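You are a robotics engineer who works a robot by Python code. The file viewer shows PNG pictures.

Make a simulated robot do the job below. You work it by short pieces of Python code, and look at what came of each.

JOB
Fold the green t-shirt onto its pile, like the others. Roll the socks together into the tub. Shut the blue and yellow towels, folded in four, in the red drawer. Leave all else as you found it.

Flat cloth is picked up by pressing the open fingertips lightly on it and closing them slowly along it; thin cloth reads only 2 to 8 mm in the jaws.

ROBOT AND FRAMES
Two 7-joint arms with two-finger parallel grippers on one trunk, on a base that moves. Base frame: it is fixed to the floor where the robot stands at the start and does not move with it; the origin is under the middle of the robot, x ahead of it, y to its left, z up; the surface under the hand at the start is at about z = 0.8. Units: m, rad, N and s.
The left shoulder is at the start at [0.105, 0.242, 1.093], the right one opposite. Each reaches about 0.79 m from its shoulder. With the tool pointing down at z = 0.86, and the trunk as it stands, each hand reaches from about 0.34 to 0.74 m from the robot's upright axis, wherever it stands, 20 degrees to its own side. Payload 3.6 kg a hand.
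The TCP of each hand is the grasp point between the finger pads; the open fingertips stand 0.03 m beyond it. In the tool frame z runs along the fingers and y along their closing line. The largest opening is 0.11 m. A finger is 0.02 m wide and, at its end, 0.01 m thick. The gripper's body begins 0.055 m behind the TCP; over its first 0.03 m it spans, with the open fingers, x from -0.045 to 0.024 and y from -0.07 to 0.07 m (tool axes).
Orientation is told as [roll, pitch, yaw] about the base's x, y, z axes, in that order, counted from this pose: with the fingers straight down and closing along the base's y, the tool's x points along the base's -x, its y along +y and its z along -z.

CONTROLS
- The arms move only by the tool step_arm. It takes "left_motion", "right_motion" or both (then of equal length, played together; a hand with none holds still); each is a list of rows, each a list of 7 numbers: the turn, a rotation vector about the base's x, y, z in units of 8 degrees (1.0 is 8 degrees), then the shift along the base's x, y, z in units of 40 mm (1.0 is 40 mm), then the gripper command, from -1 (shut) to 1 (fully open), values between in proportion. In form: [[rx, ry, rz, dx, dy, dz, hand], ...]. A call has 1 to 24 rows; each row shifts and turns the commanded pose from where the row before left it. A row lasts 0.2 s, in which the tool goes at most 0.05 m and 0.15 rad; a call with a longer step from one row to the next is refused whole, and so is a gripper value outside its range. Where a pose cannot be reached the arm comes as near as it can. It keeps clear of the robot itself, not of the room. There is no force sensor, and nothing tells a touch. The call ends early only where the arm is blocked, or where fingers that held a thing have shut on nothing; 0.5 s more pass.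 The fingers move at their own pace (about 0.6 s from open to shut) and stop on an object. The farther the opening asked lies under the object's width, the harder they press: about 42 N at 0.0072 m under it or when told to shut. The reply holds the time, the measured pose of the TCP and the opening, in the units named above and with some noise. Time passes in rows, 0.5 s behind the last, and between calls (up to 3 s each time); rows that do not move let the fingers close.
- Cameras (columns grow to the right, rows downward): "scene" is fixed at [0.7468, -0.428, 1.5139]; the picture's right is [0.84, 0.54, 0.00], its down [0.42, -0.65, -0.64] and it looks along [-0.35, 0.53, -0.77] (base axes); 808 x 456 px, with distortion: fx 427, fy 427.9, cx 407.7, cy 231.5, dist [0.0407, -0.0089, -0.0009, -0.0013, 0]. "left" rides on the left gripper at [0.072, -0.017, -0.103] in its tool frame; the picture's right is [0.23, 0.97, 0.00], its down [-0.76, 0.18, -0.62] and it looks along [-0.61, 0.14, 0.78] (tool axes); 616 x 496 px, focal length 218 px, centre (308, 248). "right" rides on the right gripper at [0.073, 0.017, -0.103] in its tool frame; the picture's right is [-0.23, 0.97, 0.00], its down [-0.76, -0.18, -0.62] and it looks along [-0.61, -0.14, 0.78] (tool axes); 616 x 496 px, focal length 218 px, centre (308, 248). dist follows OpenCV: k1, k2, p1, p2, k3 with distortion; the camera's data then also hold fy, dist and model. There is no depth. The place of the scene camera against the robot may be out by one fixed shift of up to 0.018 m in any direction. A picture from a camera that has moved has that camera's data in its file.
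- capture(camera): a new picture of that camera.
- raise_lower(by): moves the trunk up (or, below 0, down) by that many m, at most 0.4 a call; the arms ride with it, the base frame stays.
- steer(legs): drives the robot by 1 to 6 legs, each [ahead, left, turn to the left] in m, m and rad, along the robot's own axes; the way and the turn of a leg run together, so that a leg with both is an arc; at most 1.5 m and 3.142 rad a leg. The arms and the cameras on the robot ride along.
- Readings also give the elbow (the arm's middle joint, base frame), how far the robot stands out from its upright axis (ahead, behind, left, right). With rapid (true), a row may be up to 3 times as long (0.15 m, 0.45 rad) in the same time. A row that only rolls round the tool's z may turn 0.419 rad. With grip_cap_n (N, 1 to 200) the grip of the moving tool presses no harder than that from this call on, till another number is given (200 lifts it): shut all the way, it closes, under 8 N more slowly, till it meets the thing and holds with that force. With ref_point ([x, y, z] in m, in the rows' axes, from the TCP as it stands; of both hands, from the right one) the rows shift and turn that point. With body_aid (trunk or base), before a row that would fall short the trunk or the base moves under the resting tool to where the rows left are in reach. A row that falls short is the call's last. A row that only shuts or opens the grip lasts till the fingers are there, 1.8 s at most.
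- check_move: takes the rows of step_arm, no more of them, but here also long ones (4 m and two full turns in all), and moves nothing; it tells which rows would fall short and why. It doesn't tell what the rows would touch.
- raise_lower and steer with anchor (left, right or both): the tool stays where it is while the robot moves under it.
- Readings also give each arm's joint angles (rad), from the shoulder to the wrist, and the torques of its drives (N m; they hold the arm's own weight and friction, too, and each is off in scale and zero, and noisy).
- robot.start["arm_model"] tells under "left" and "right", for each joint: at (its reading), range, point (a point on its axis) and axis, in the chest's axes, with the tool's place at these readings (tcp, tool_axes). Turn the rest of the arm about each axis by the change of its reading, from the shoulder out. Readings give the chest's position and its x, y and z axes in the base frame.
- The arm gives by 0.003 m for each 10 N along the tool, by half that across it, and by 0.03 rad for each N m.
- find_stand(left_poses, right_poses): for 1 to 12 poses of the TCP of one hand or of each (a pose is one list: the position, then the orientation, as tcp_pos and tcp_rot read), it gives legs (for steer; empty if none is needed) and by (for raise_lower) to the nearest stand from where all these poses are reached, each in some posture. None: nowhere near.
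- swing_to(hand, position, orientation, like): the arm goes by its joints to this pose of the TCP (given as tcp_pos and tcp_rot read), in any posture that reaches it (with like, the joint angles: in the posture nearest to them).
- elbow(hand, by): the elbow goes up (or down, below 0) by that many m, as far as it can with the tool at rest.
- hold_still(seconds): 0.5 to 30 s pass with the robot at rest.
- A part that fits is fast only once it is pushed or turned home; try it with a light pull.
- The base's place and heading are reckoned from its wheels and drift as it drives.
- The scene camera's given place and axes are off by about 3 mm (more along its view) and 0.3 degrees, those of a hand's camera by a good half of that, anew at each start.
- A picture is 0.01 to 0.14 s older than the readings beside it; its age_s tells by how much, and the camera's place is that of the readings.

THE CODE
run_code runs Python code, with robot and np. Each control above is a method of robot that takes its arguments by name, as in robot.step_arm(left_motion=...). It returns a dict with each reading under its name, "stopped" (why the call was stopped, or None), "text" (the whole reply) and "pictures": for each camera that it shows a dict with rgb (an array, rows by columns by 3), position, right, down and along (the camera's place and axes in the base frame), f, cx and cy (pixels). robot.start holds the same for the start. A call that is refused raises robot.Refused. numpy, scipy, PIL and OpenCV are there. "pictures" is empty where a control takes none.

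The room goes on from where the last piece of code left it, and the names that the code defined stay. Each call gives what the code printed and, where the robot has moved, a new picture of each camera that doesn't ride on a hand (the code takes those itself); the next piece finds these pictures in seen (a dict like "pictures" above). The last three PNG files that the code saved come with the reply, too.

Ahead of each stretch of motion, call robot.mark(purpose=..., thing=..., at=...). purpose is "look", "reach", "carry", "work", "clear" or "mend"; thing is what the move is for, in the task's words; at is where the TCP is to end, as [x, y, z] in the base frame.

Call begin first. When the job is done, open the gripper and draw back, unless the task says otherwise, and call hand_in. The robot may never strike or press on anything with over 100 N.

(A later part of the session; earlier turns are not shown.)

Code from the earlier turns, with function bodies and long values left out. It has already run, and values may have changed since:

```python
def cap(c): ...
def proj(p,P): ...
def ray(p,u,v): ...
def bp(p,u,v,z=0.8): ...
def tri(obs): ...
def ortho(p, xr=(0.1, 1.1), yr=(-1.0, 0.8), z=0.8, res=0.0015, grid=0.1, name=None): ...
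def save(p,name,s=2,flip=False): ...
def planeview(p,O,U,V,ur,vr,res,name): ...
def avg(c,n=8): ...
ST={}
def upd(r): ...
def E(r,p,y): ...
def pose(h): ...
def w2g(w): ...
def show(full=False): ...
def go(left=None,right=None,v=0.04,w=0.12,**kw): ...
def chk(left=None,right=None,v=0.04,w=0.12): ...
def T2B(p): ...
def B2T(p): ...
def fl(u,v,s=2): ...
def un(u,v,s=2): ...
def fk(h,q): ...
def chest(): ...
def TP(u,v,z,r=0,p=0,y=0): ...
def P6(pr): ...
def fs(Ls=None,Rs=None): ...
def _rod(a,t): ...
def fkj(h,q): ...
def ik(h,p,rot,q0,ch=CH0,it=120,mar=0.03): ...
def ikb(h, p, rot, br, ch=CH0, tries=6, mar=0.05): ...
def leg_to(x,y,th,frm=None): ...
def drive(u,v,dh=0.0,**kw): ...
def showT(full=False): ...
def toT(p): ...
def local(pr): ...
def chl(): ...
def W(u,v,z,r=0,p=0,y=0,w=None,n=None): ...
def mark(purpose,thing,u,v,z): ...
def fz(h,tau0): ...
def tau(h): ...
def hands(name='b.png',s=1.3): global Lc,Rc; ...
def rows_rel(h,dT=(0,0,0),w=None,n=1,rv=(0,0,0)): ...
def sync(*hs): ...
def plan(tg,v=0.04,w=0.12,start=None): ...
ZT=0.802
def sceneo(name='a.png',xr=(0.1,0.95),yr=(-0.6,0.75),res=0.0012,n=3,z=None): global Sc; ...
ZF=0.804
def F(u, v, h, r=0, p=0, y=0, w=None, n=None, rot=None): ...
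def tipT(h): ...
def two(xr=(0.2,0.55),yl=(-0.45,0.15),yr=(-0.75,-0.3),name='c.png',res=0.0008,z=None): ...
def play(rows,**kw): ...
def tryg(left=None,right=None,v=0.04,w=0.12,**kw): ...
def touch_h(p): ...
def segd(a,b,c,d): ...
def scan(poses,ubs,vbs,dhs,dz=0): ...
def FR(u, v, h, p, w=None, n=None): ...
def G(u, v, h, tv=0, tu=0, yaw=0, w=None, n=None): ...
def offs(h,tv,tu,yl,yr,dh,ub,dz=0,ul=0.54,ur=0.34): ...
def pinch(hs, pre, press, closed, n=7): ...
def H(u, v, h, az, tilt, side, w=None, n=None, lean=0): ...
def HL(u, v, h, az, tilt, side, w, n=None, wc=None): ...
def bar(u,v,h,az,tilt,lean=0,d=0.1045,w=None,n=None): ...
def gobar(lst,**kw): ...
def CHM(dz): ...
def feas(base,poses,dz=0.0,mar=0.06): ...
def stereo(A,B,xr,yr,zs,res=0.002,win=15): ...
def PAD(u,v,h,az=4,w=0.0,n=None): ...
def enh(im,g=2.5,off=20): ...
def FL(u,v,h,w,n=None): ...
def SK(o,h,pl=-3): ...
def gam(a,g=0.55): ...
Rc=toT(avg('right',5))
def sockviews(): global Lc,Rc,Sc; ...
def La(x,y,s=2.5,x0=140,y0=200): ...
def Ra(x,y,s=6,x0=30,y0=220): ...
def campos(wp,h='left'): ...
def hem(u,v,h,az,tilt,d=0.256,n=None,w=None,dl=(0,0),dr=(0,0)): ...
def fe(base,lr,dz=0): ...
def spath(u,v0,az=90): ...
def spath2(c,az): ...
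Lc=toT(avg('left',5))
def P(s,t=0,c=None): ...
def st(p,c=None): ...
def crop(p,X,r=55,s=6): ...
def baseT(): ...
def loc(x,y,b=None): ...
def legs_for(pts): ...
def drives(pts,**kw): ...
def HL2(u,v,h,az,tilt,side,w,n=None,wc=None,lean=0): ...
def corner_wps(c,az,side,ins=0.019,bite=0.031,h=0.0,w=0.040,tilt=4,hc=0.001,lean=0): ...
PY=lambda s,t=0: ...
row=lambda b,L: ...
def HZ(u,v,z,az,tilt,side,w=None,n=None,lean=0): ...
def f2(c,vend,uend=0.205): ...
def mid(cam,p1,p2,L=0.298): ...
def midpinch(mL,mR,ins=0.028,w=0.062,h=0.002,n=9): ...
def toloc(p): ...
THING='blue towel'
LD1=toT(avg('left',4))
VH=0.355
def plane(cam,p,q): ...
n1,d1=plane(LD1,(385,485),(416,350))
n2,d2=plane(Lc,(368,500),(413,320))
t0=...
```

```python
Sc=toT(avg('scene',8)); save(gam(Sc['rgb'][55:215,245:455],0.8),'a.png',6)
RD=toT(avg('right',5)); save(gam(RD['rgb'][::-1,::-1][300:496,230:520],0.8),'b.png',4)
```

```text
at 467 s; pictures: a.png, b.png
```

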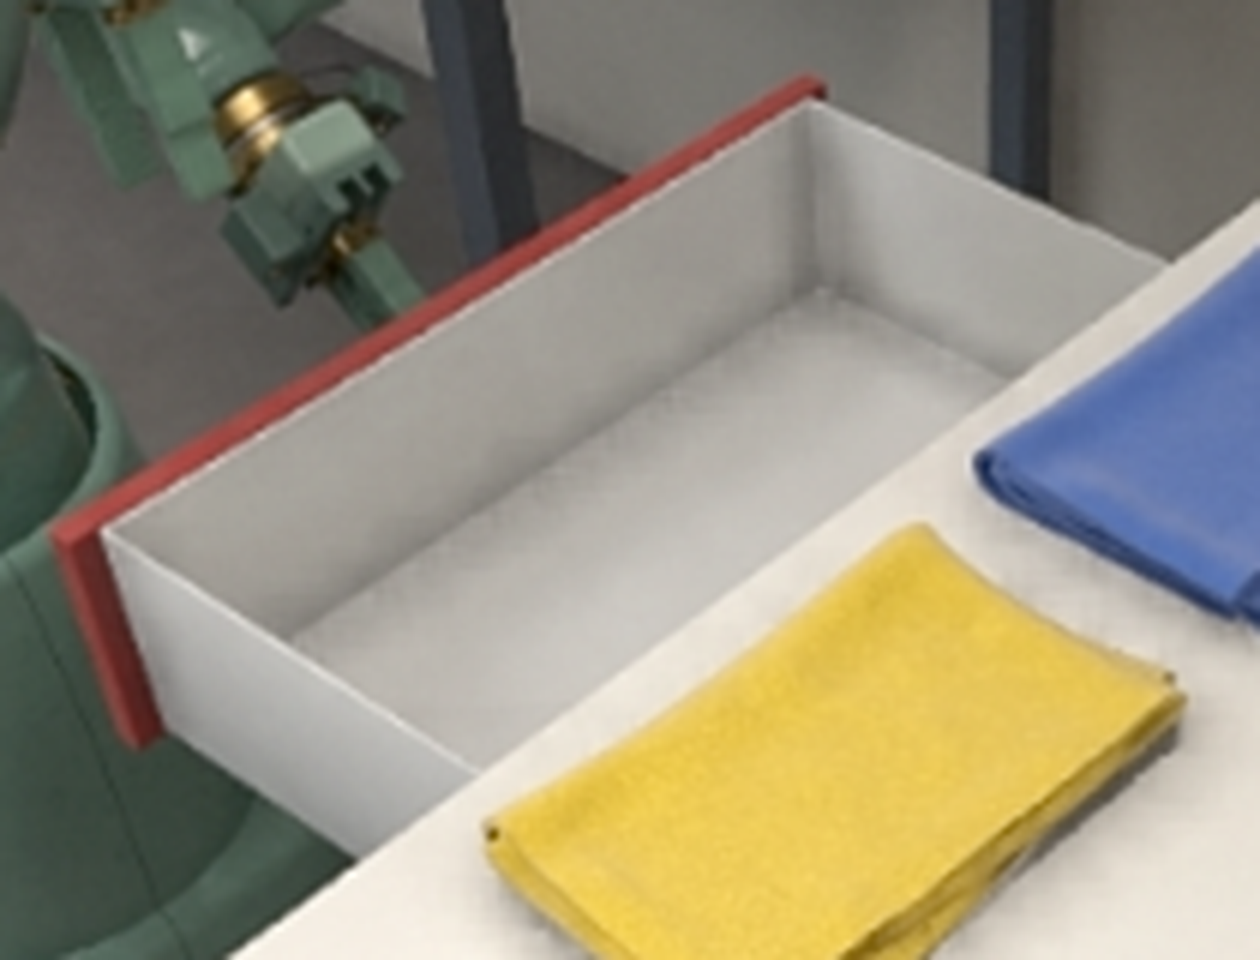

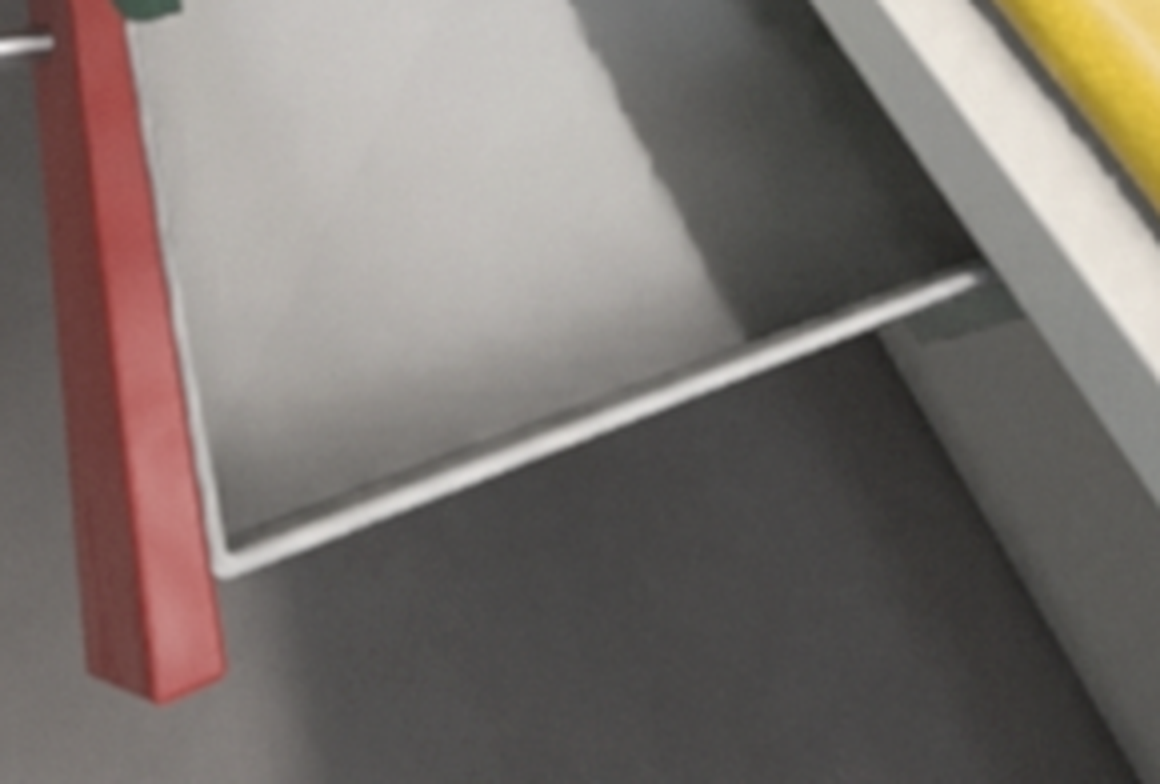

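```python
Sa=lambda x,y:(245+(x+0.5)/6-0.5,55+(y+0.5)/6-0.5)
Rb_=lambda x,y:fl(230+(x+0.5)/4-0.5,300+(y+0.5)/4-0.5,1)
S1=dict(Sc); S1['position']=Sc['position']+np.array([-0.014,0.0,0])
Xc=tri([(S1,*Sa(108,533)),(RD,*Rb_(226,565))]); print('rim corner',Xc)
print('red top outer',tri([(S1,*Sa(55,530)),(RD,*Rb_(157,703))]))
z=Xc[0][2]; XL=bp(S1,*Sa(812,103),z); print('rim left',XL, 'side wall',bp(RD,*Rb_(970,277),z))
def onu(cam,px,u): d=ray(cam,*px); return cam['position']+d*(u-cam['position'][0])/d[0]
print('floor corner',onu(S1,Sa(822,288),XL[0]),onu(S1,Sa(300,632),Xc[0][0]+0.003),'edge',bp(RD,*Rb_(1100,290),ZT), 'underside',onu(RD,Rb_(985,258),0.146))
```

```text
rim corner (array([-0.1228,  0.1193,  0.7634]), [0.006278445051040556, 0.006278445051040566])
red top outer (array([-0.1413,  0.1033,  0.7657]), [0.0074533540094802895, 0.007453354009480129])
rim left [-0.1205  0.6004  0.7634] side wall [0.1554 0.1168 0.7634]
floor corner [-0.1205  0.6001  0.6489] [-0.1198  0.2071  0.6514] edge [0.156  0.1037 0.802 ] underside [0.146  0.1208 0.78  ]
at 467 s; pictures: none, as the robot has not moved
```

```python
for u in (-0.201,-0.217):
    t0=tau('left')
    ok=tryg(left=[HZ(u,VH-0.002,0.6975,0,50,1,n=1)])
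    f=fz('left',t0); t=tipT('left'); print(u,ok,ST['left_width'],f.round(1),t.round(4),B2T(ST['left_elbow']).round(2))
    if not ok or t[0]-u>0.003 or f[0]>12: break
showT(True)
def hemz(u,v,z,az,tilt,**k): return hem(u,v,z-ZF,az,tilt,**k)
def allp(): return [hem(0.21,0.485,0.012,0,20,d=0.19),hem(0.22,0.185,0.012,0,20,d=0.19),hem(0.2,0.485,0.17,0,20,d=0.19),hem(0.05,0.358,0.15,0,15,d=0.19),hemz(0.10,0.358,0.778,0,26,d=0.19),hemz(0.02,0.358,0.73,0,20,d=0.19),hemz(-0.05,0.358,0.675,0,8,d=0.19),hemz(-0.05,0.358,0.82,0,5,d=0.19)]
for dh in (0,6,12):
  for ub in (-0.44,-0.47,-0.50):
    print(dh,ub,[(vb,row((ub,vb,dh),allp())) for vb in (0.22,0.26,0.30)])
```

```text
-0.201 True 0.0139 [ 1.4 -0.   0.3] [-0.2005  0.3522 -0.1064] [-0.3   0.62  0.91]
-0.217 True 0.0139 [ 2.2 -1.9 -2.2] [-0.2174  0.3521 -0.1061] [-0.31  0.62  0.9 ]
left T [-0.2404  0.3521  0.7172] [ 50.1  -0.6 -89.6] w 0.0139 elb [-0.31  0.62  0.9 ]
   q [1.021, 0.679, -2.026, 2.349, 0.386, -2.175, 1.082] tau [5.42, 3.23, 3.26, 5.98, -0.81, -0.95, -0.51]
right T [-0.1356  0.196   0.9321] [-18.1  -0.1  88.2] w 0.0499 elb [-0.17 -0.09  1.1 ]
   q [1.827, 0.269, -1.517, 2.023, 1.997, -2.068, 0.887] tau [14.02, 0.14, 7.42, -0.36, -0.12, -0.17, -0.01]
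t 468.7 baseT [-0.5849  0.2072] 0.0 chestT [-0.4987  0.2074  1.097 ] stopped None
0 -0.44 [(0.22, '.o.ooooo'), (0.26, '.o.ooooo'), (0.3, 'oooooooo')]
0 -0.47 [(0.22, '.o.ooooo'), (0.26, '.o.ooooo'), (0.3, '.o.ooooo')]
0 -0.5 [(0.22, '.o.ooooo'), (0.26, '.o.ooooo'), (0.3, '...ooooo')]
6 -0.44 [(0.22, '.o.ooooo'), (0.26, 'oooooooo'), (0.3, 'oooooooo')]
6 -0.47 [(0.22, '.o.ooooo'), (0.26, '.ooooooo'), (0.3, 'o.oooooo')]
6 -0.5 [(0.22, '.o.ooooo'), (0.26, '...ooooo'), (0.3, 'o.oooooo')]
12 -0.44 [(0.22, 'oooooooo'), (0.26, 'oooooooo'), (0.3, 'o.oooooo')]
12 -0.47 [(0.22, 'o.oooooo'), (0.26, 'o.oooooo'), (0.3, 'o.oooooo')]
12 -0.5 [(0.22, '...ooooo'), (0.26, 'o.oooooo'), (0.3, 'o.oooooo')]
at 469 s; pictures: scene
```

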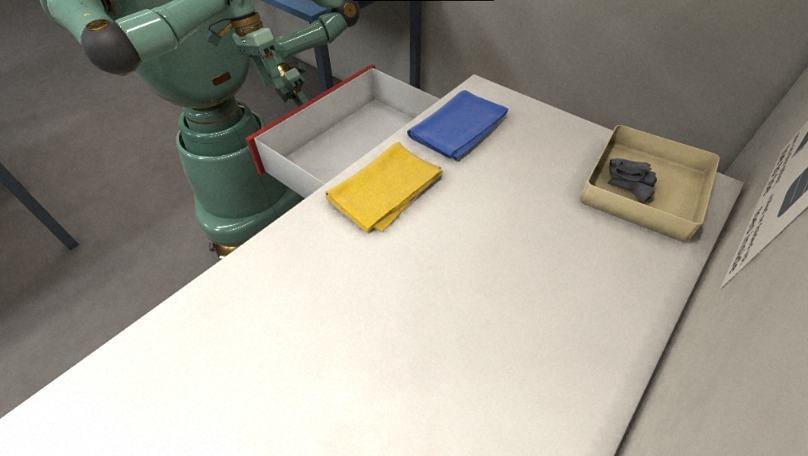

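```python
mark('clear','red drawer',-0.14,0.40,0.93)
ok=tryg(left=[HZ(-0.217,VH-0.002,0.6975,0,50,1,0.02,n=1),HZ(-0.217,VH-0.002,0.6975,0,50,1,0.036,n=1),HZ(-0.243,VH,0.728,0,44,1,0.04,n=3),HZ(-0.225,0.38,0.81,0,26,1,0.046),H(-0.13,0.40,0.10,0,18,1,0.05)],v=0.035,grip_cap_n=200); print(ok)
showT(True); hands('h.png',1.3)
```

```text
NOT DONE 12 left hand would fall short: row 6, 7, 8, 9, 10, 11, 12 (row 6: joint 4 at its end (1 is at the shoulder); short by 0.031 m and 0.105 rad; another posture of the arm reaches the last pose; with body_aid the robot looks for a place from which the rows are in reach)
False
left T [-0.2404  0.3521  0.7172] [ 50.1  -0.6 -89.6] w 0.0139 elb [-0.31  0.62  0.9 ]
   q [1.021, 0.679, -2.026, 2.349, 0.386, -2.175, 1.082] tau [5.42, 3.23, 3.26, 5.98, -0.81, -0.95, -0.51]
right T [-0.1356  0.196   0.9321] [-18.1  -0.1  88.2] w 0.0499 elb [-0.17 -0.09  1.1 ]
   q [1.827, 0.269, -1.517, 2.023, 1.997, -2.068, 0.887] tau [14.02, 0.14, 7.42, -0.36, -0.12, -0.17, -0.01]
t 468.7 baseT [-0.5849  0.2072] 0.0 chestT [-0.4987  0.2074  1.097 ] stopped None
at 469 s; pictures: scene, h.png
```

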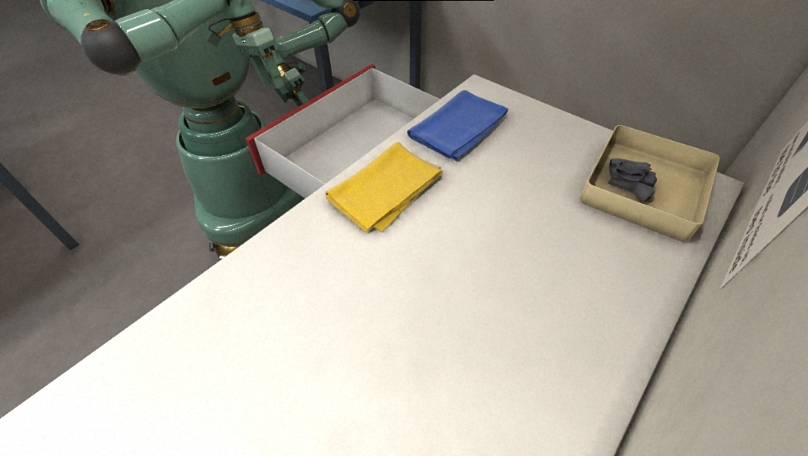

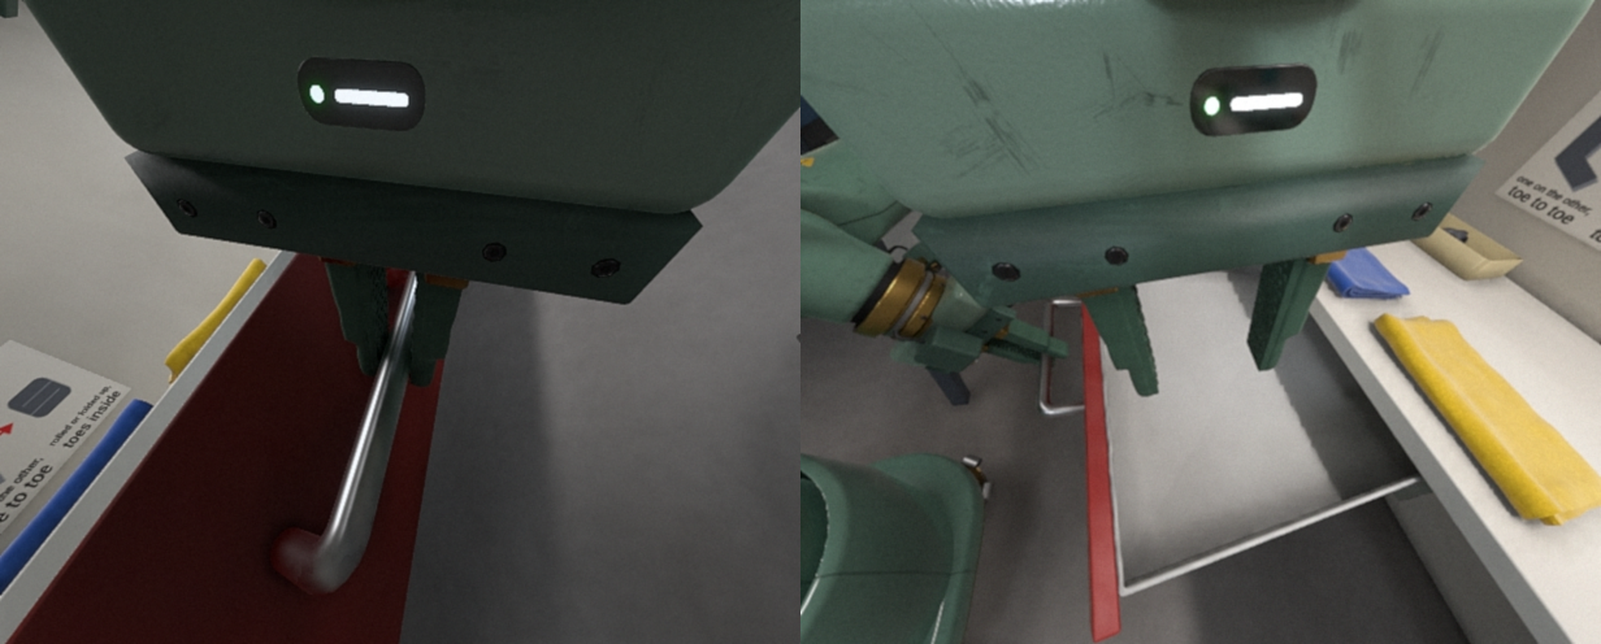

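```python
ok=tryg(left=[HZ(-0.217,VH-0.002,0.6975,0,50,1,0.02,n=1),HZ(-0.217,VH-0.002,0.6975,0,50,1,0.036,n=1),HZ(-0.225,VH-0.005,0.697,0,32,1,0.036),HZ(-0.230,VH-0.008,0.725,0,14,1,0.036),HZ(-0.222,0.35,0.80,0,3,1,0.04),H(-0.13,0.39,0.10,0,12,1,0.048)],v=0.035,w=0.12,grip_cap_n=200); print(ok)
showT(True); hands('h.png',1.3)
```

```text
True
left T [-0.1377  0.3896  0.9348] [ 12.1  -0.1 -89.8] w 0.0462 elb [-0.25  0.67  1.09]
   q [1.794, 0.867, -1.442, 2.267, 2.084, -1.995, 0.478] tau [10.35, 1.39, 7.0, 0.39, -0.36, -0.12, -0.13]
right T [-0.1356  0.196   0.9321] [-18.1  -0.1  88.1] w 0.0499 elb [-0.17 -0.09  1.1 ]
   q [1.829, 0.269, -1.517, 2.023, 1.997, -2.068, 0.887] tau [14.03, 0.12, 7.28, -0.28, -0.06, -0.17, -0.01]
t 472.8 baseT [-0.5848  0.2072] 0.0 chestT [-0.4983  0.2072  1.0969] stopped None
at 473 s; pictures: scene, h.png
```

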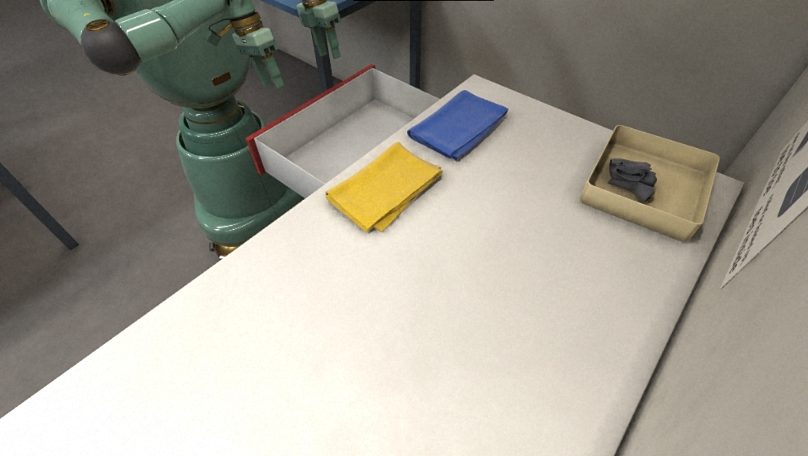

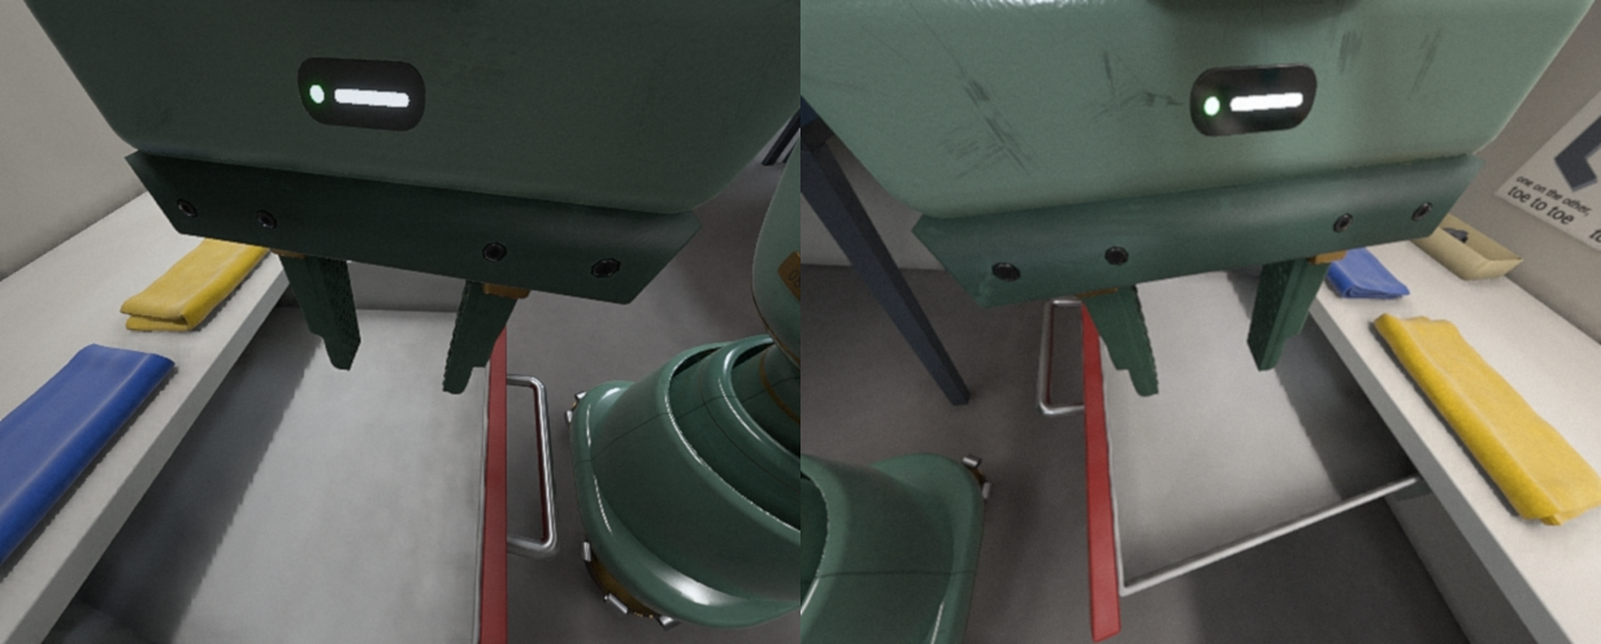

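```python
print('left frame: red top',[bp(Lc,*fl(x,y,1.3),0.768).round(3) for x,y in [(506,500),(486,500)]],'inner',bp(Lc,*fl(480,500,1.3),0.763).round(3),'bar',bp(Lc,*fl(546,470,1.3),0.709).round(3))
mark('reach','blue towel',0.18,0.58,0.90)
drives([(-0.447,0.258,8)]); showT()
print(gobar([hem(0.185,0.485,0.075,0,16,d=0.19,w=0.05)],v=0.04))
hands('h.png',1.3); showT()
two((0.08,0.40),(0.30,0.68),(0.28,0.66),'c.png',res=0.0005,z=ZT+0.008)
```

```text
left frame: red top [array([-0.194,  0.416,  0.768]), array([-0.179,  0.419,  0.768])] inner [-0.175  0.419  0.763] bar [-0.234  0.372  0.709]
left T [-0.0305  0.5014  0.9343] [ 12.2   0.  -81.7] w 0.0462 elb [-0.19  0.76  1.09]
right T [-0.0014  0.31    0.9321] [-18.1  -0.1  96.3] w 0.0499 elb [0.   0.02 1.1 ]
t 475.5 baseT [-0.4524  0.2575] 7.96 chestT [-0.362   0.2697  1.0967] stopped None
True
left T [0.1761 0.5802 0.9086] [ 15.5  -0.1 -90. ] w 0.0493 elb [-0.13  0.7   1.05]
right T [0.1763 0.3898 0.9084] [-15.7   0.4  90. ] w 0.0499 elb [-0.02  0.14  1.06]
t 477.2 baseT [-0.4526  0.2574] 7.96 chestT [-0.3625  0.2696  1.0963] stopped None
at 477 s; pictures: scene, h.png, c.png
```

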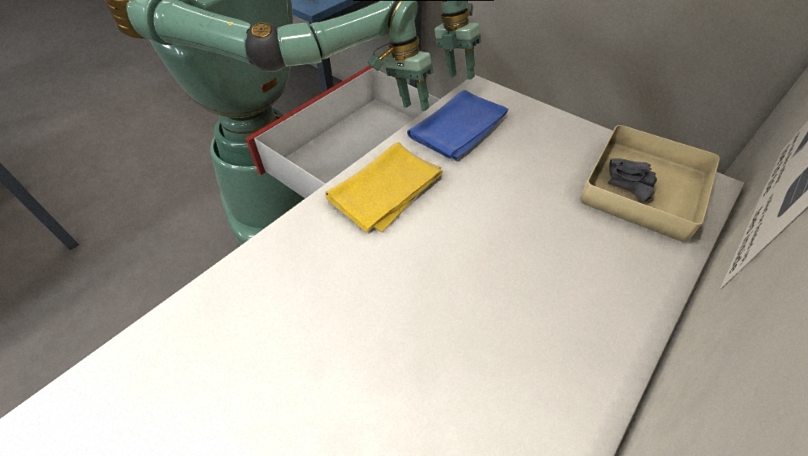

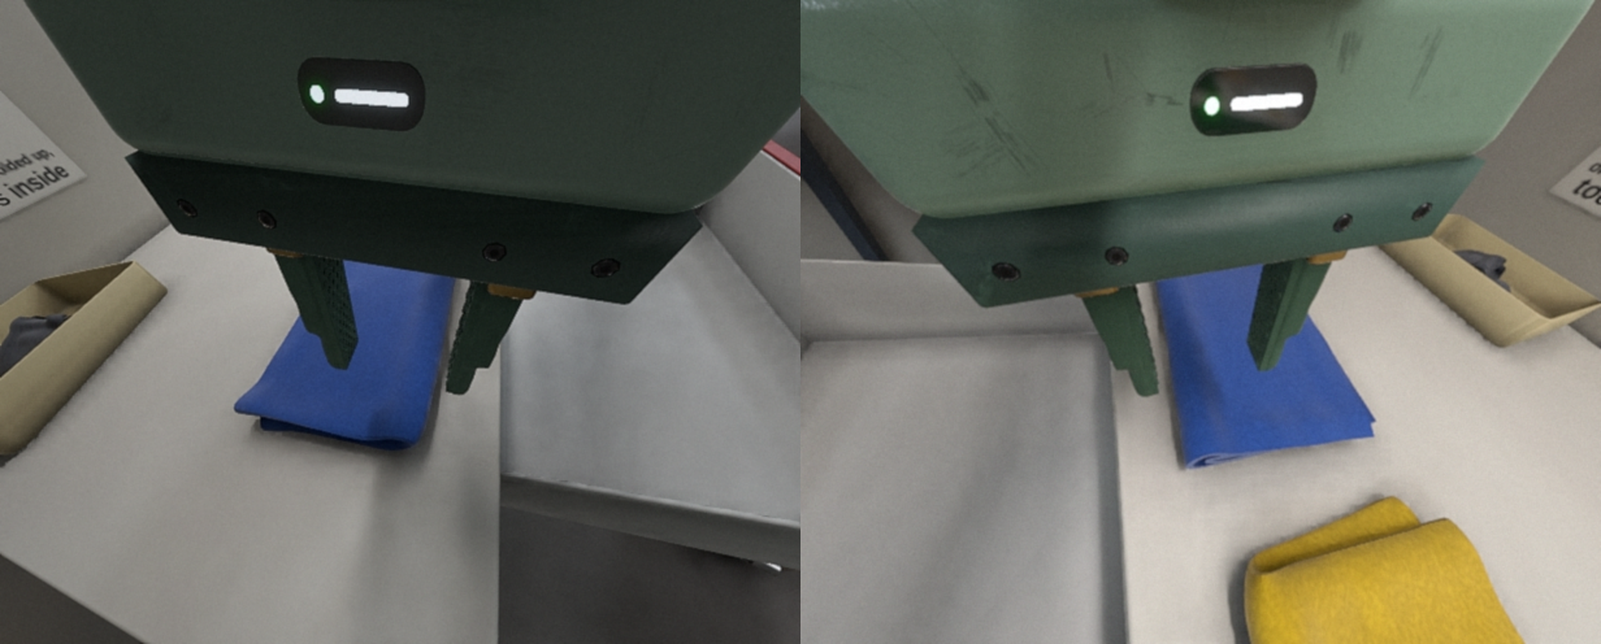

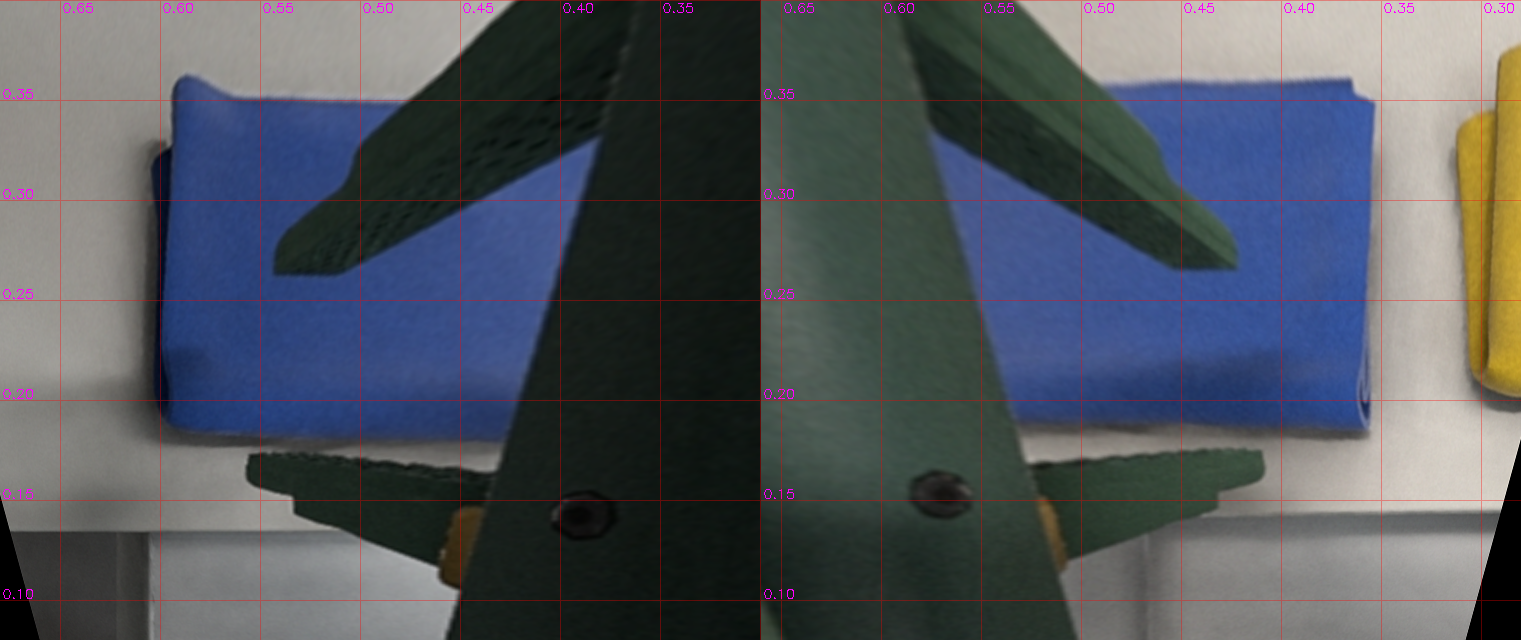

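```python
def foldpinch(gL,gR,h0=0.002):
    def mk(du,hh,tilt,w,n=None,wc=None): return {'left':HL(gL[0]+du,gL[1],hh,0,tilt,1,w,n,wc),'right':HL(gR[0]+du,gR[1],hh,0,tilt,-1,w,n,wc)}
    pre=mk(-0.019,0.03,12,0.051); press=mk(-0.019,h0,11,0.051,3); c1=mk(0.018,h0+0.001,23,0.014,8); c2=mk(0.018,h0+0.001,23,0.0,2,0.014)
    B=tuple(baseT()); print([feas(B,x,mar=0.04)[0] for x in (pre,press,c1)])
    rows=plan({h:[pre[h],press[h],c1[h]] for h in pre},0.04,0.12); t=robot.check_move(**{h+'_motion':rows[h] for h in rows})['text']
    if 'every row' not in t: print(t); return False
    mark('reach',THING,gL[0]+0.02,gL[1],0.84)
    go(**{h:[pre[h]] for h in pre},v=0.03); t0={h:tau(h) for h in pre}
    go(**{h:[press[h]] for h in pre}); print('press',{h:(fz(h,t0[h]).round(1),tipT(h).round(4)) for h in pre})
    go(**{h:[c1[h],c2[h]] for h in pre}); print('closed',{h:(fz(h,t0[h]).round(1),ST[h+'_width']) for h in pre})
    return True
THING='blue towel'
print(foldpinch((0.184,0.572),(0.186,0.387)))
hands('h.png',1.3); showT()
save(np.hstack([gam(Lc['rgb'][::-1,::-1][220:380,170:370],0.65),gam(Rc['rgb'][::-1,::-1][220:380,260:460],0.65)]),'a.png',4)
```

```text
[True, True, True]
press {'left': (array([2.5, 0.2, 2.2]), array([0.2002, 0.5722, 0.0095])), 'right': (array([ 0.5, -1.7,  3.8]), array([0.2012, 0.387 , 0.0098]))}
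STOPPED stopped in row 8 (left hand): the held thing left the tool; the commanded pose is now the measured one
time: 482.2
left_tcp_pos: [0.2728, 0.5432, 0.8429]
left_tcp_rot: [0.406, -0.004, -1.693]
left_width: 0.0139
left_joint angles: [1.477, 0.564, -1.23, 1.274, 1.497, -1.518, -0.59]
left_joint torques: [14.62, 2.94, 6.15, 2.12, -0.23, 0.01, -0.17]
left_elbow: [-0.0501, 0.7009, 1.009]
right_tcp_pos: [0.2507, 0.3599, 0.8432]
right_tcp_rot: [-0.4, -0.003, 1.452]
right_width: 0.013
right_joint angles: [1.597, -0.133, -1.421, 0.843, 1.429, -1.649, 0.063]
right_joint torques: [16.4, -1.42, 4.4, 0.8, -0.1, 0.0, 0.0]
right_elbow: [-0.007, 0.1449, 1.0301]
left joints allow a turn about the tool's z of: [2.269, -3.491]
right joints allow a turn about the tool's z of: [2.967, -2.967]
trunk travel left (down, up): [-0.21, 0.554]
robot x, y, heading: [-0.4188, 0.3093, 0.02]
stands out: [0.73, 0.31, 0.46, 0.3]
chest position: [-0.3284, 0.3107, 1.0964]
chest axes: [[0.9705, 0.0181, -0.2404], [-0.0187, 0.9998, 0.0], [0.2404, 0.0045, 0.9707]]
stopped in row 8 (left hand): the held thing left the tool; the commanded pose is now the measured one
closed {'left': (array([ 6.2, -1.7,  0.1]), 0.0139), 'right': (array([-4.4, -3.8,  5.5]), 0.013)}
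True
left T [0.2064 0.5717 0.8429] [ 23.3  -0.2 -90.2] w 0.0139 elb [-0.13  0.69  1.01]
right T [0.2062 0.3871 0.8432] [-22.9  -0.2  90. ] w 0.013 elb [-0.02  0.14  1.03]
t 482.2 baseT [-0.4526  0.2574] 7.96 chestT [-0.363   0.2695  1.0964] stopped stopped in row 8 (left hand): the held thing left the tool; the commanded pose is now the measured one
at 482 s; pictures: scene, h.png, a.png
```

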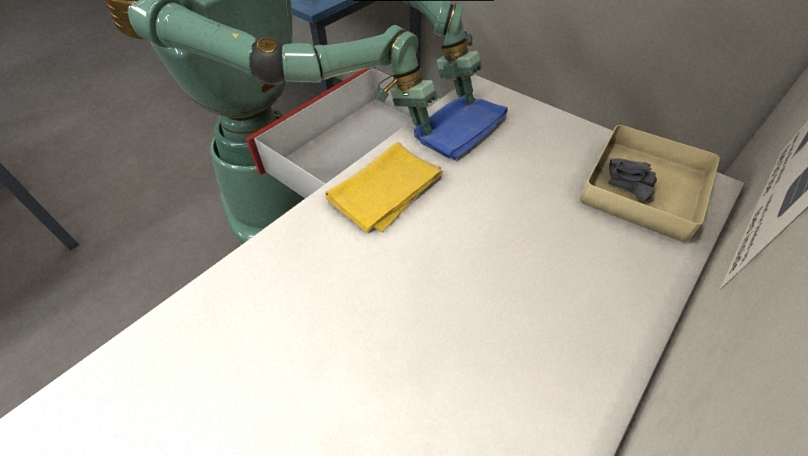

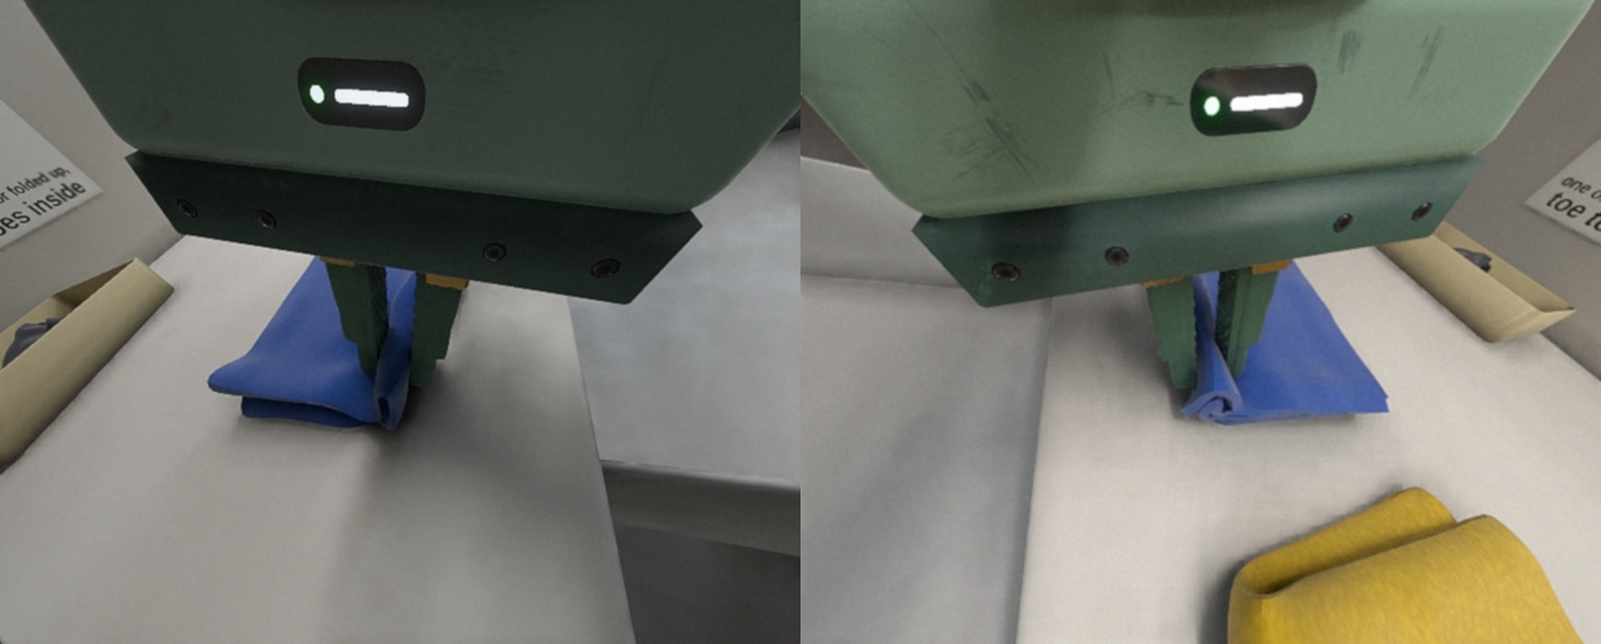

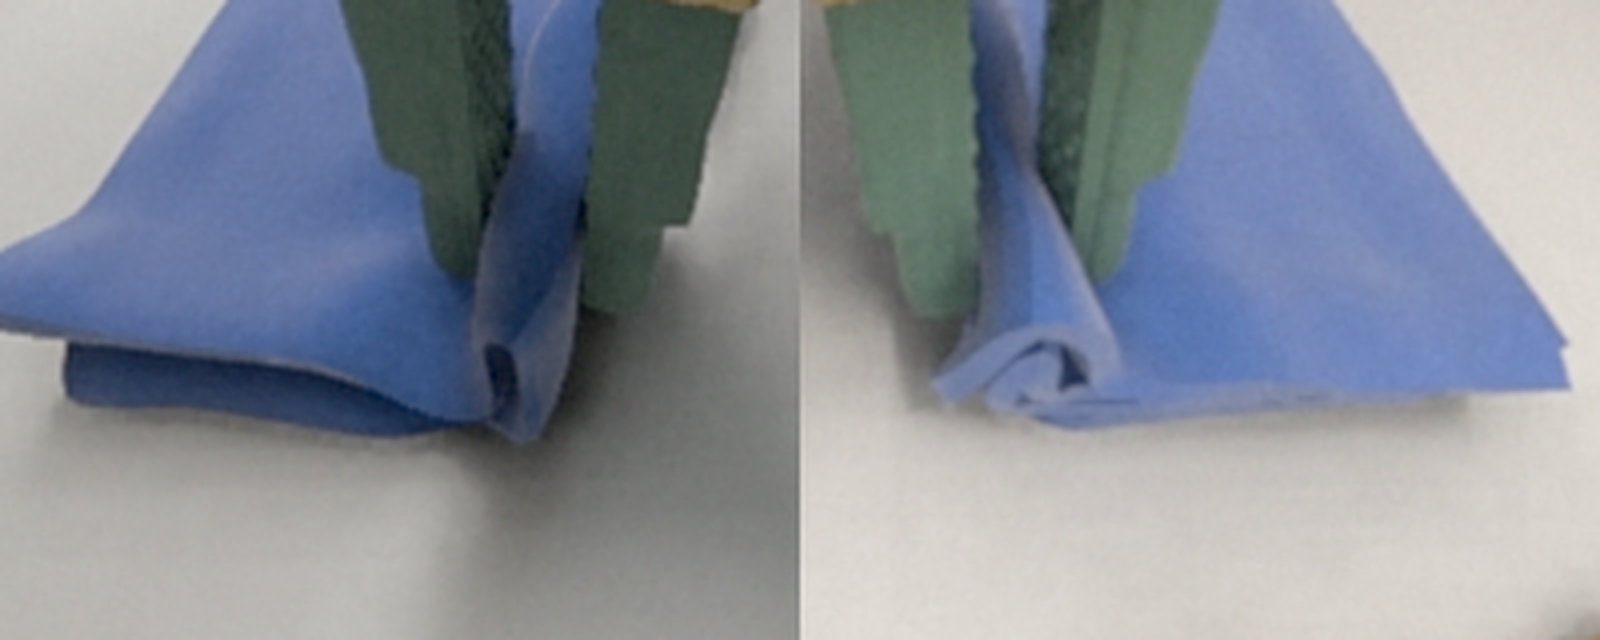

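```python
sync()
go(left=[(None,None,-1.0,2)],right=[(None,None,-1.0,2)]); print(ST['left_width'],ST['right_width'])
D=0.187
mark('carry',THING,-0.06,0.45,0.70)
print(gobar([hem(0.232,0.4795,0.06,0,24,d=D),hem(0.225,0.476,0.125,0,26,d=D),hem(0.17,0.46,0.165,0,24,d=D)],v=0.022))
hands('h.png',1.3); hands('h.png',1.3); showT()
Sc=toT(avg('scene',3)); save(gam(Sc['rgb'][10:190,340:540],0.8),'a.png',4)
```

```text
0.0099 0.0084
True
left T [0.1575 0.5533 0.9951] [ 24.2   0.1 -90.1] w 0.0099 elb [-0.14  0.72  1.08]
right T [0.1587 0.366  0.9953] [-24.    0.   90.2] w 0.0084 elb [-0.    0.1   1.11]
t 486.4 baseT [-0.4526  0.2574] 7.96 chestT [-0.3618  0.2698  1.0958] stopped None
at 489 s; pictures: scene, h.png, a.png
```

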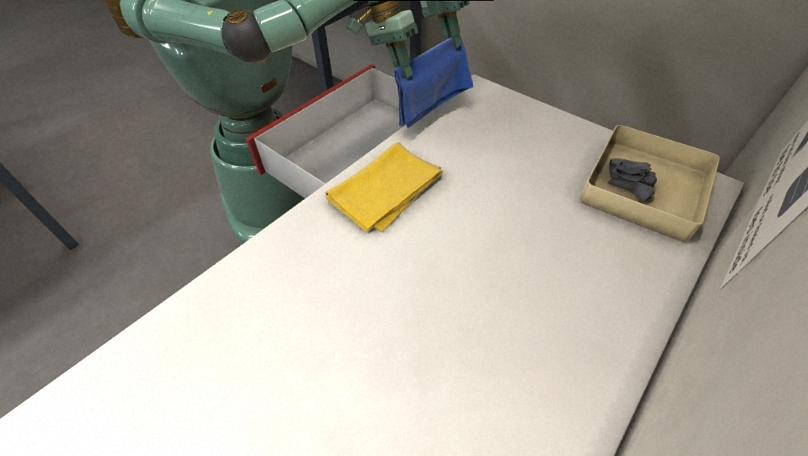

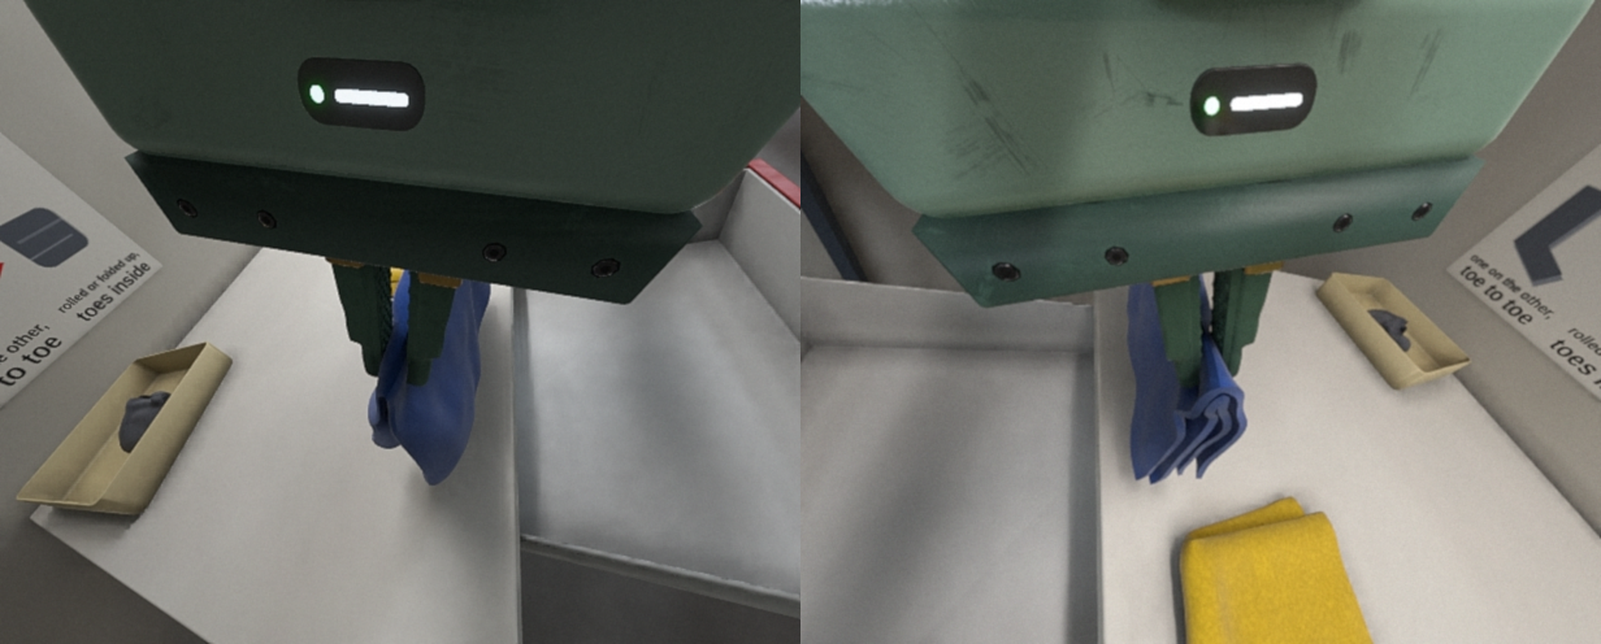

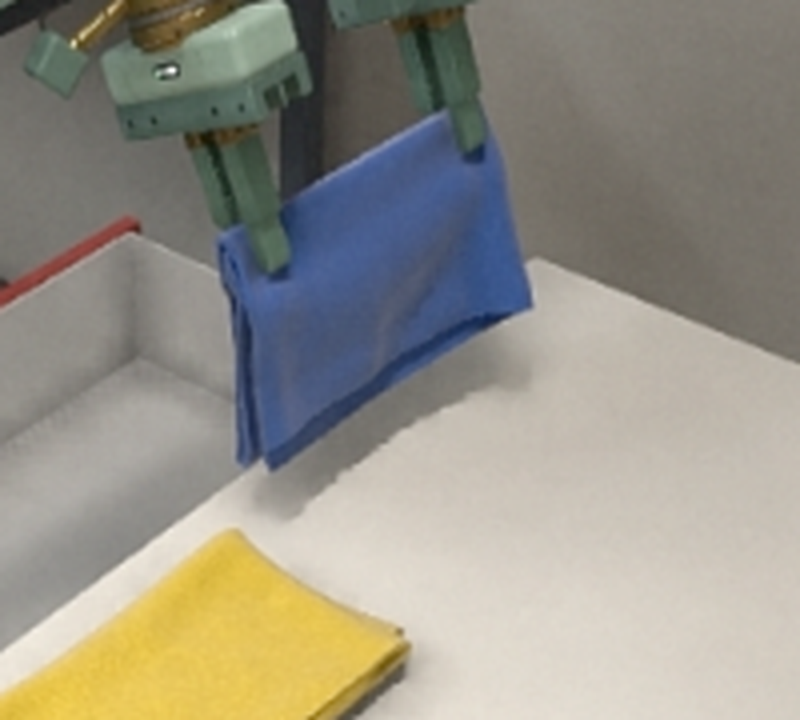

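```python
VD=0.358
print(gobar([hem(0.085,0.41,0.165,0,20,d=D),hemz(0.05,VD+0.004,0.925,0,18,d=D),hemz(0.065,VD,0.865,0,22,d=D),hemz(0.09,VD,0.805,0,26,d=D)],v=0.028))
hands('h.png',1.3); hands('h.png',1.3); showT()
Sc=toT(avg('scene',3)); save(gam(Sc['rgb'][30:210,245:455],0.8),'a.png',4)
```

```text
True
left T [0.0764 0.4521 0.8312] [ 25.9   0.  -90.1] w 0.0099 elb [-0.15  0.71  1.  ]
right T [0.0774 0.2651 0.8307] [-25.7   0.1  90.1] w 0.0084 elb [-0.02 -0.02  1.  ]
t 492.4 baseT [-0.4526  0.2574] 7.96 chestT [-0.3622  0.2696  1.0962] stopped None
at 493 s; pictures: scene, h.png, a.png
```

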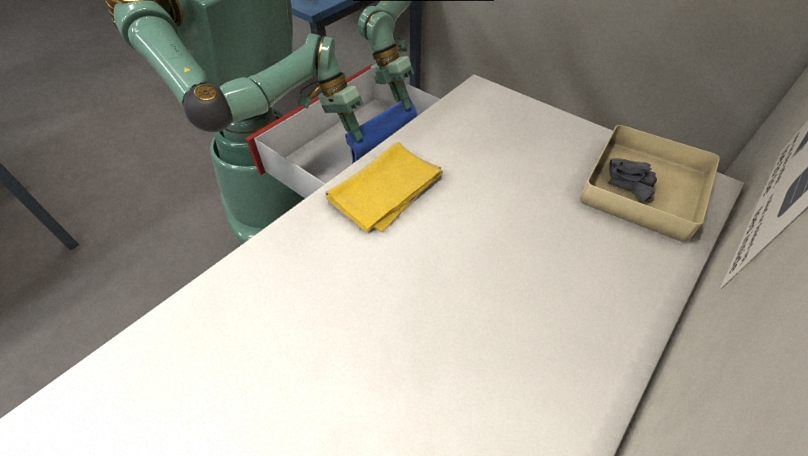

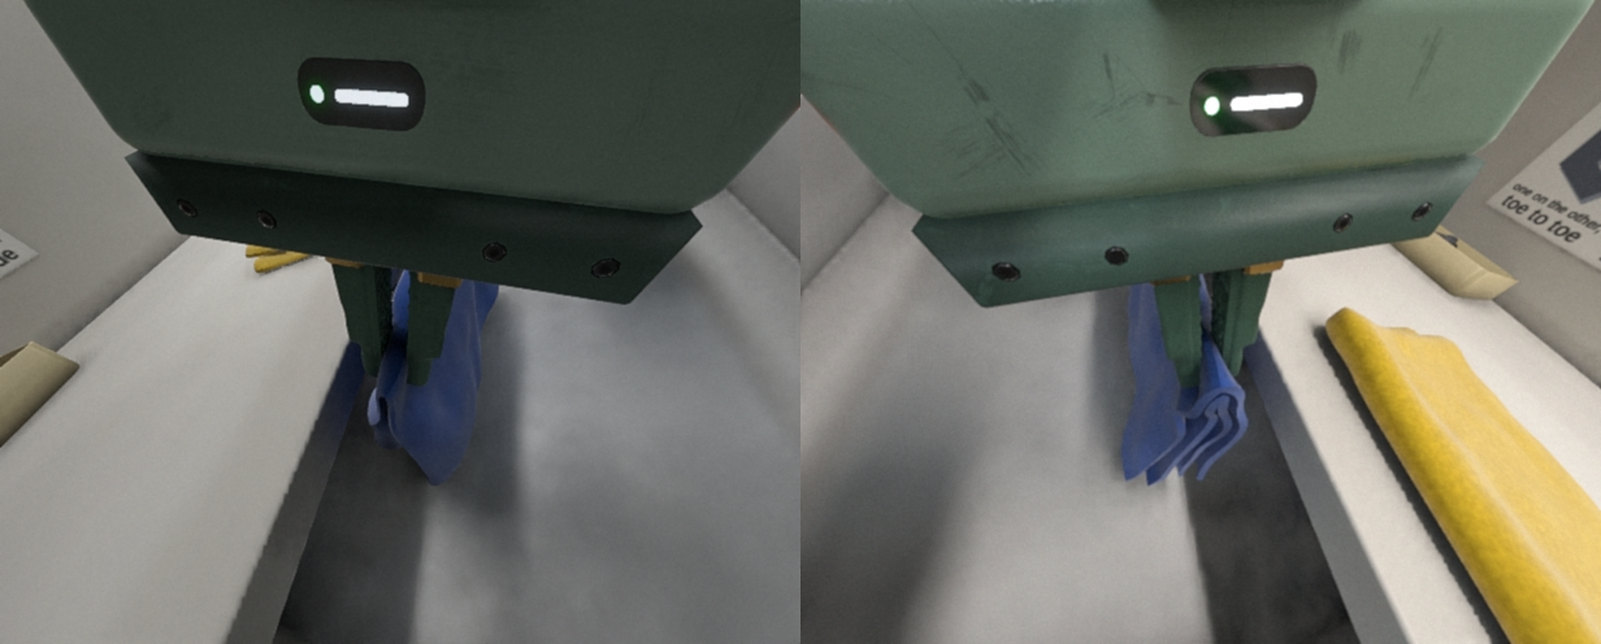

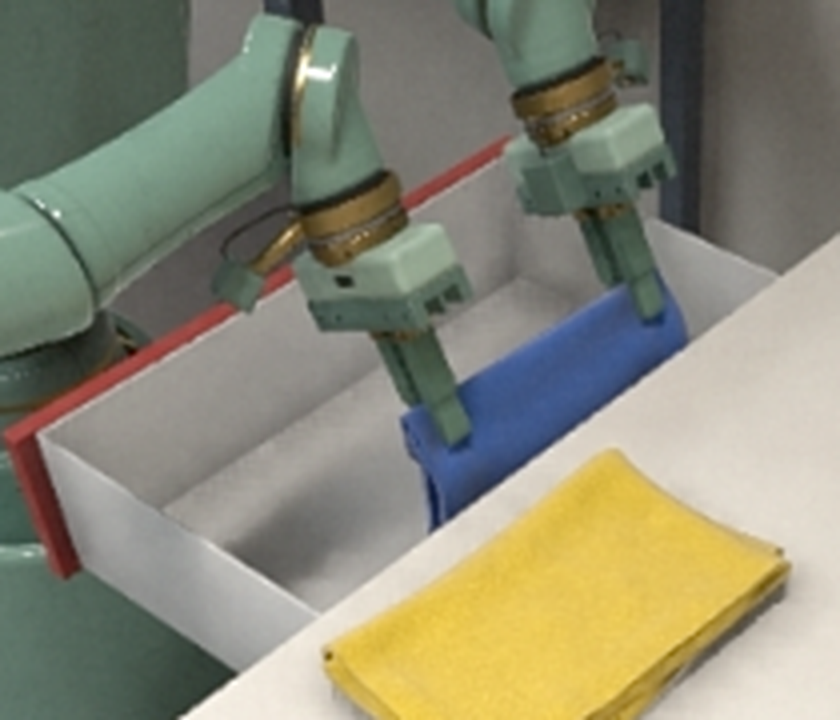

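```python
print(onu(Lc,fl(770,226,1.3),-0.172),onu(Rc,fl(30,255,1.3),-0.160))
print(gobar([hemz(0.083,VD,0.775,0,27,d=D),hemz(0.047,VD,0.760,0,26,d=D),hemz(-0.008,VD,0.722,0,20,d=D),hemz(-0.04,VD,0.695,0,12,d=D)],v=0.02,w=0.1))
hands('h.png',1.3); showT()
Sc=toT(avg('scene',3)); save(gam(Sc['rgb'][30:210,245:455],0.8),'a.png',4)
```

```text
[-0.172   0.2208  0.6599] [-0.16    0.4621  0.6545]
True
left T [-0.0464  0.4513  0.7239] [ 12.3   0.1 -90.2] w 0.0096 elb [-0.19  0.72  0.95]
right T [-0.045   0.2641  0.7234] [-12.3   0.2  90.2] w 0.0084 elb [-0.04 -0.02  0.94]
t 495.8 baseT [-0.4526  0.2574] 7.96 chestT [-0.3622  0.2697  1.0962] stopped None
at 496 s; pictures: scene, h.png, a.png
```

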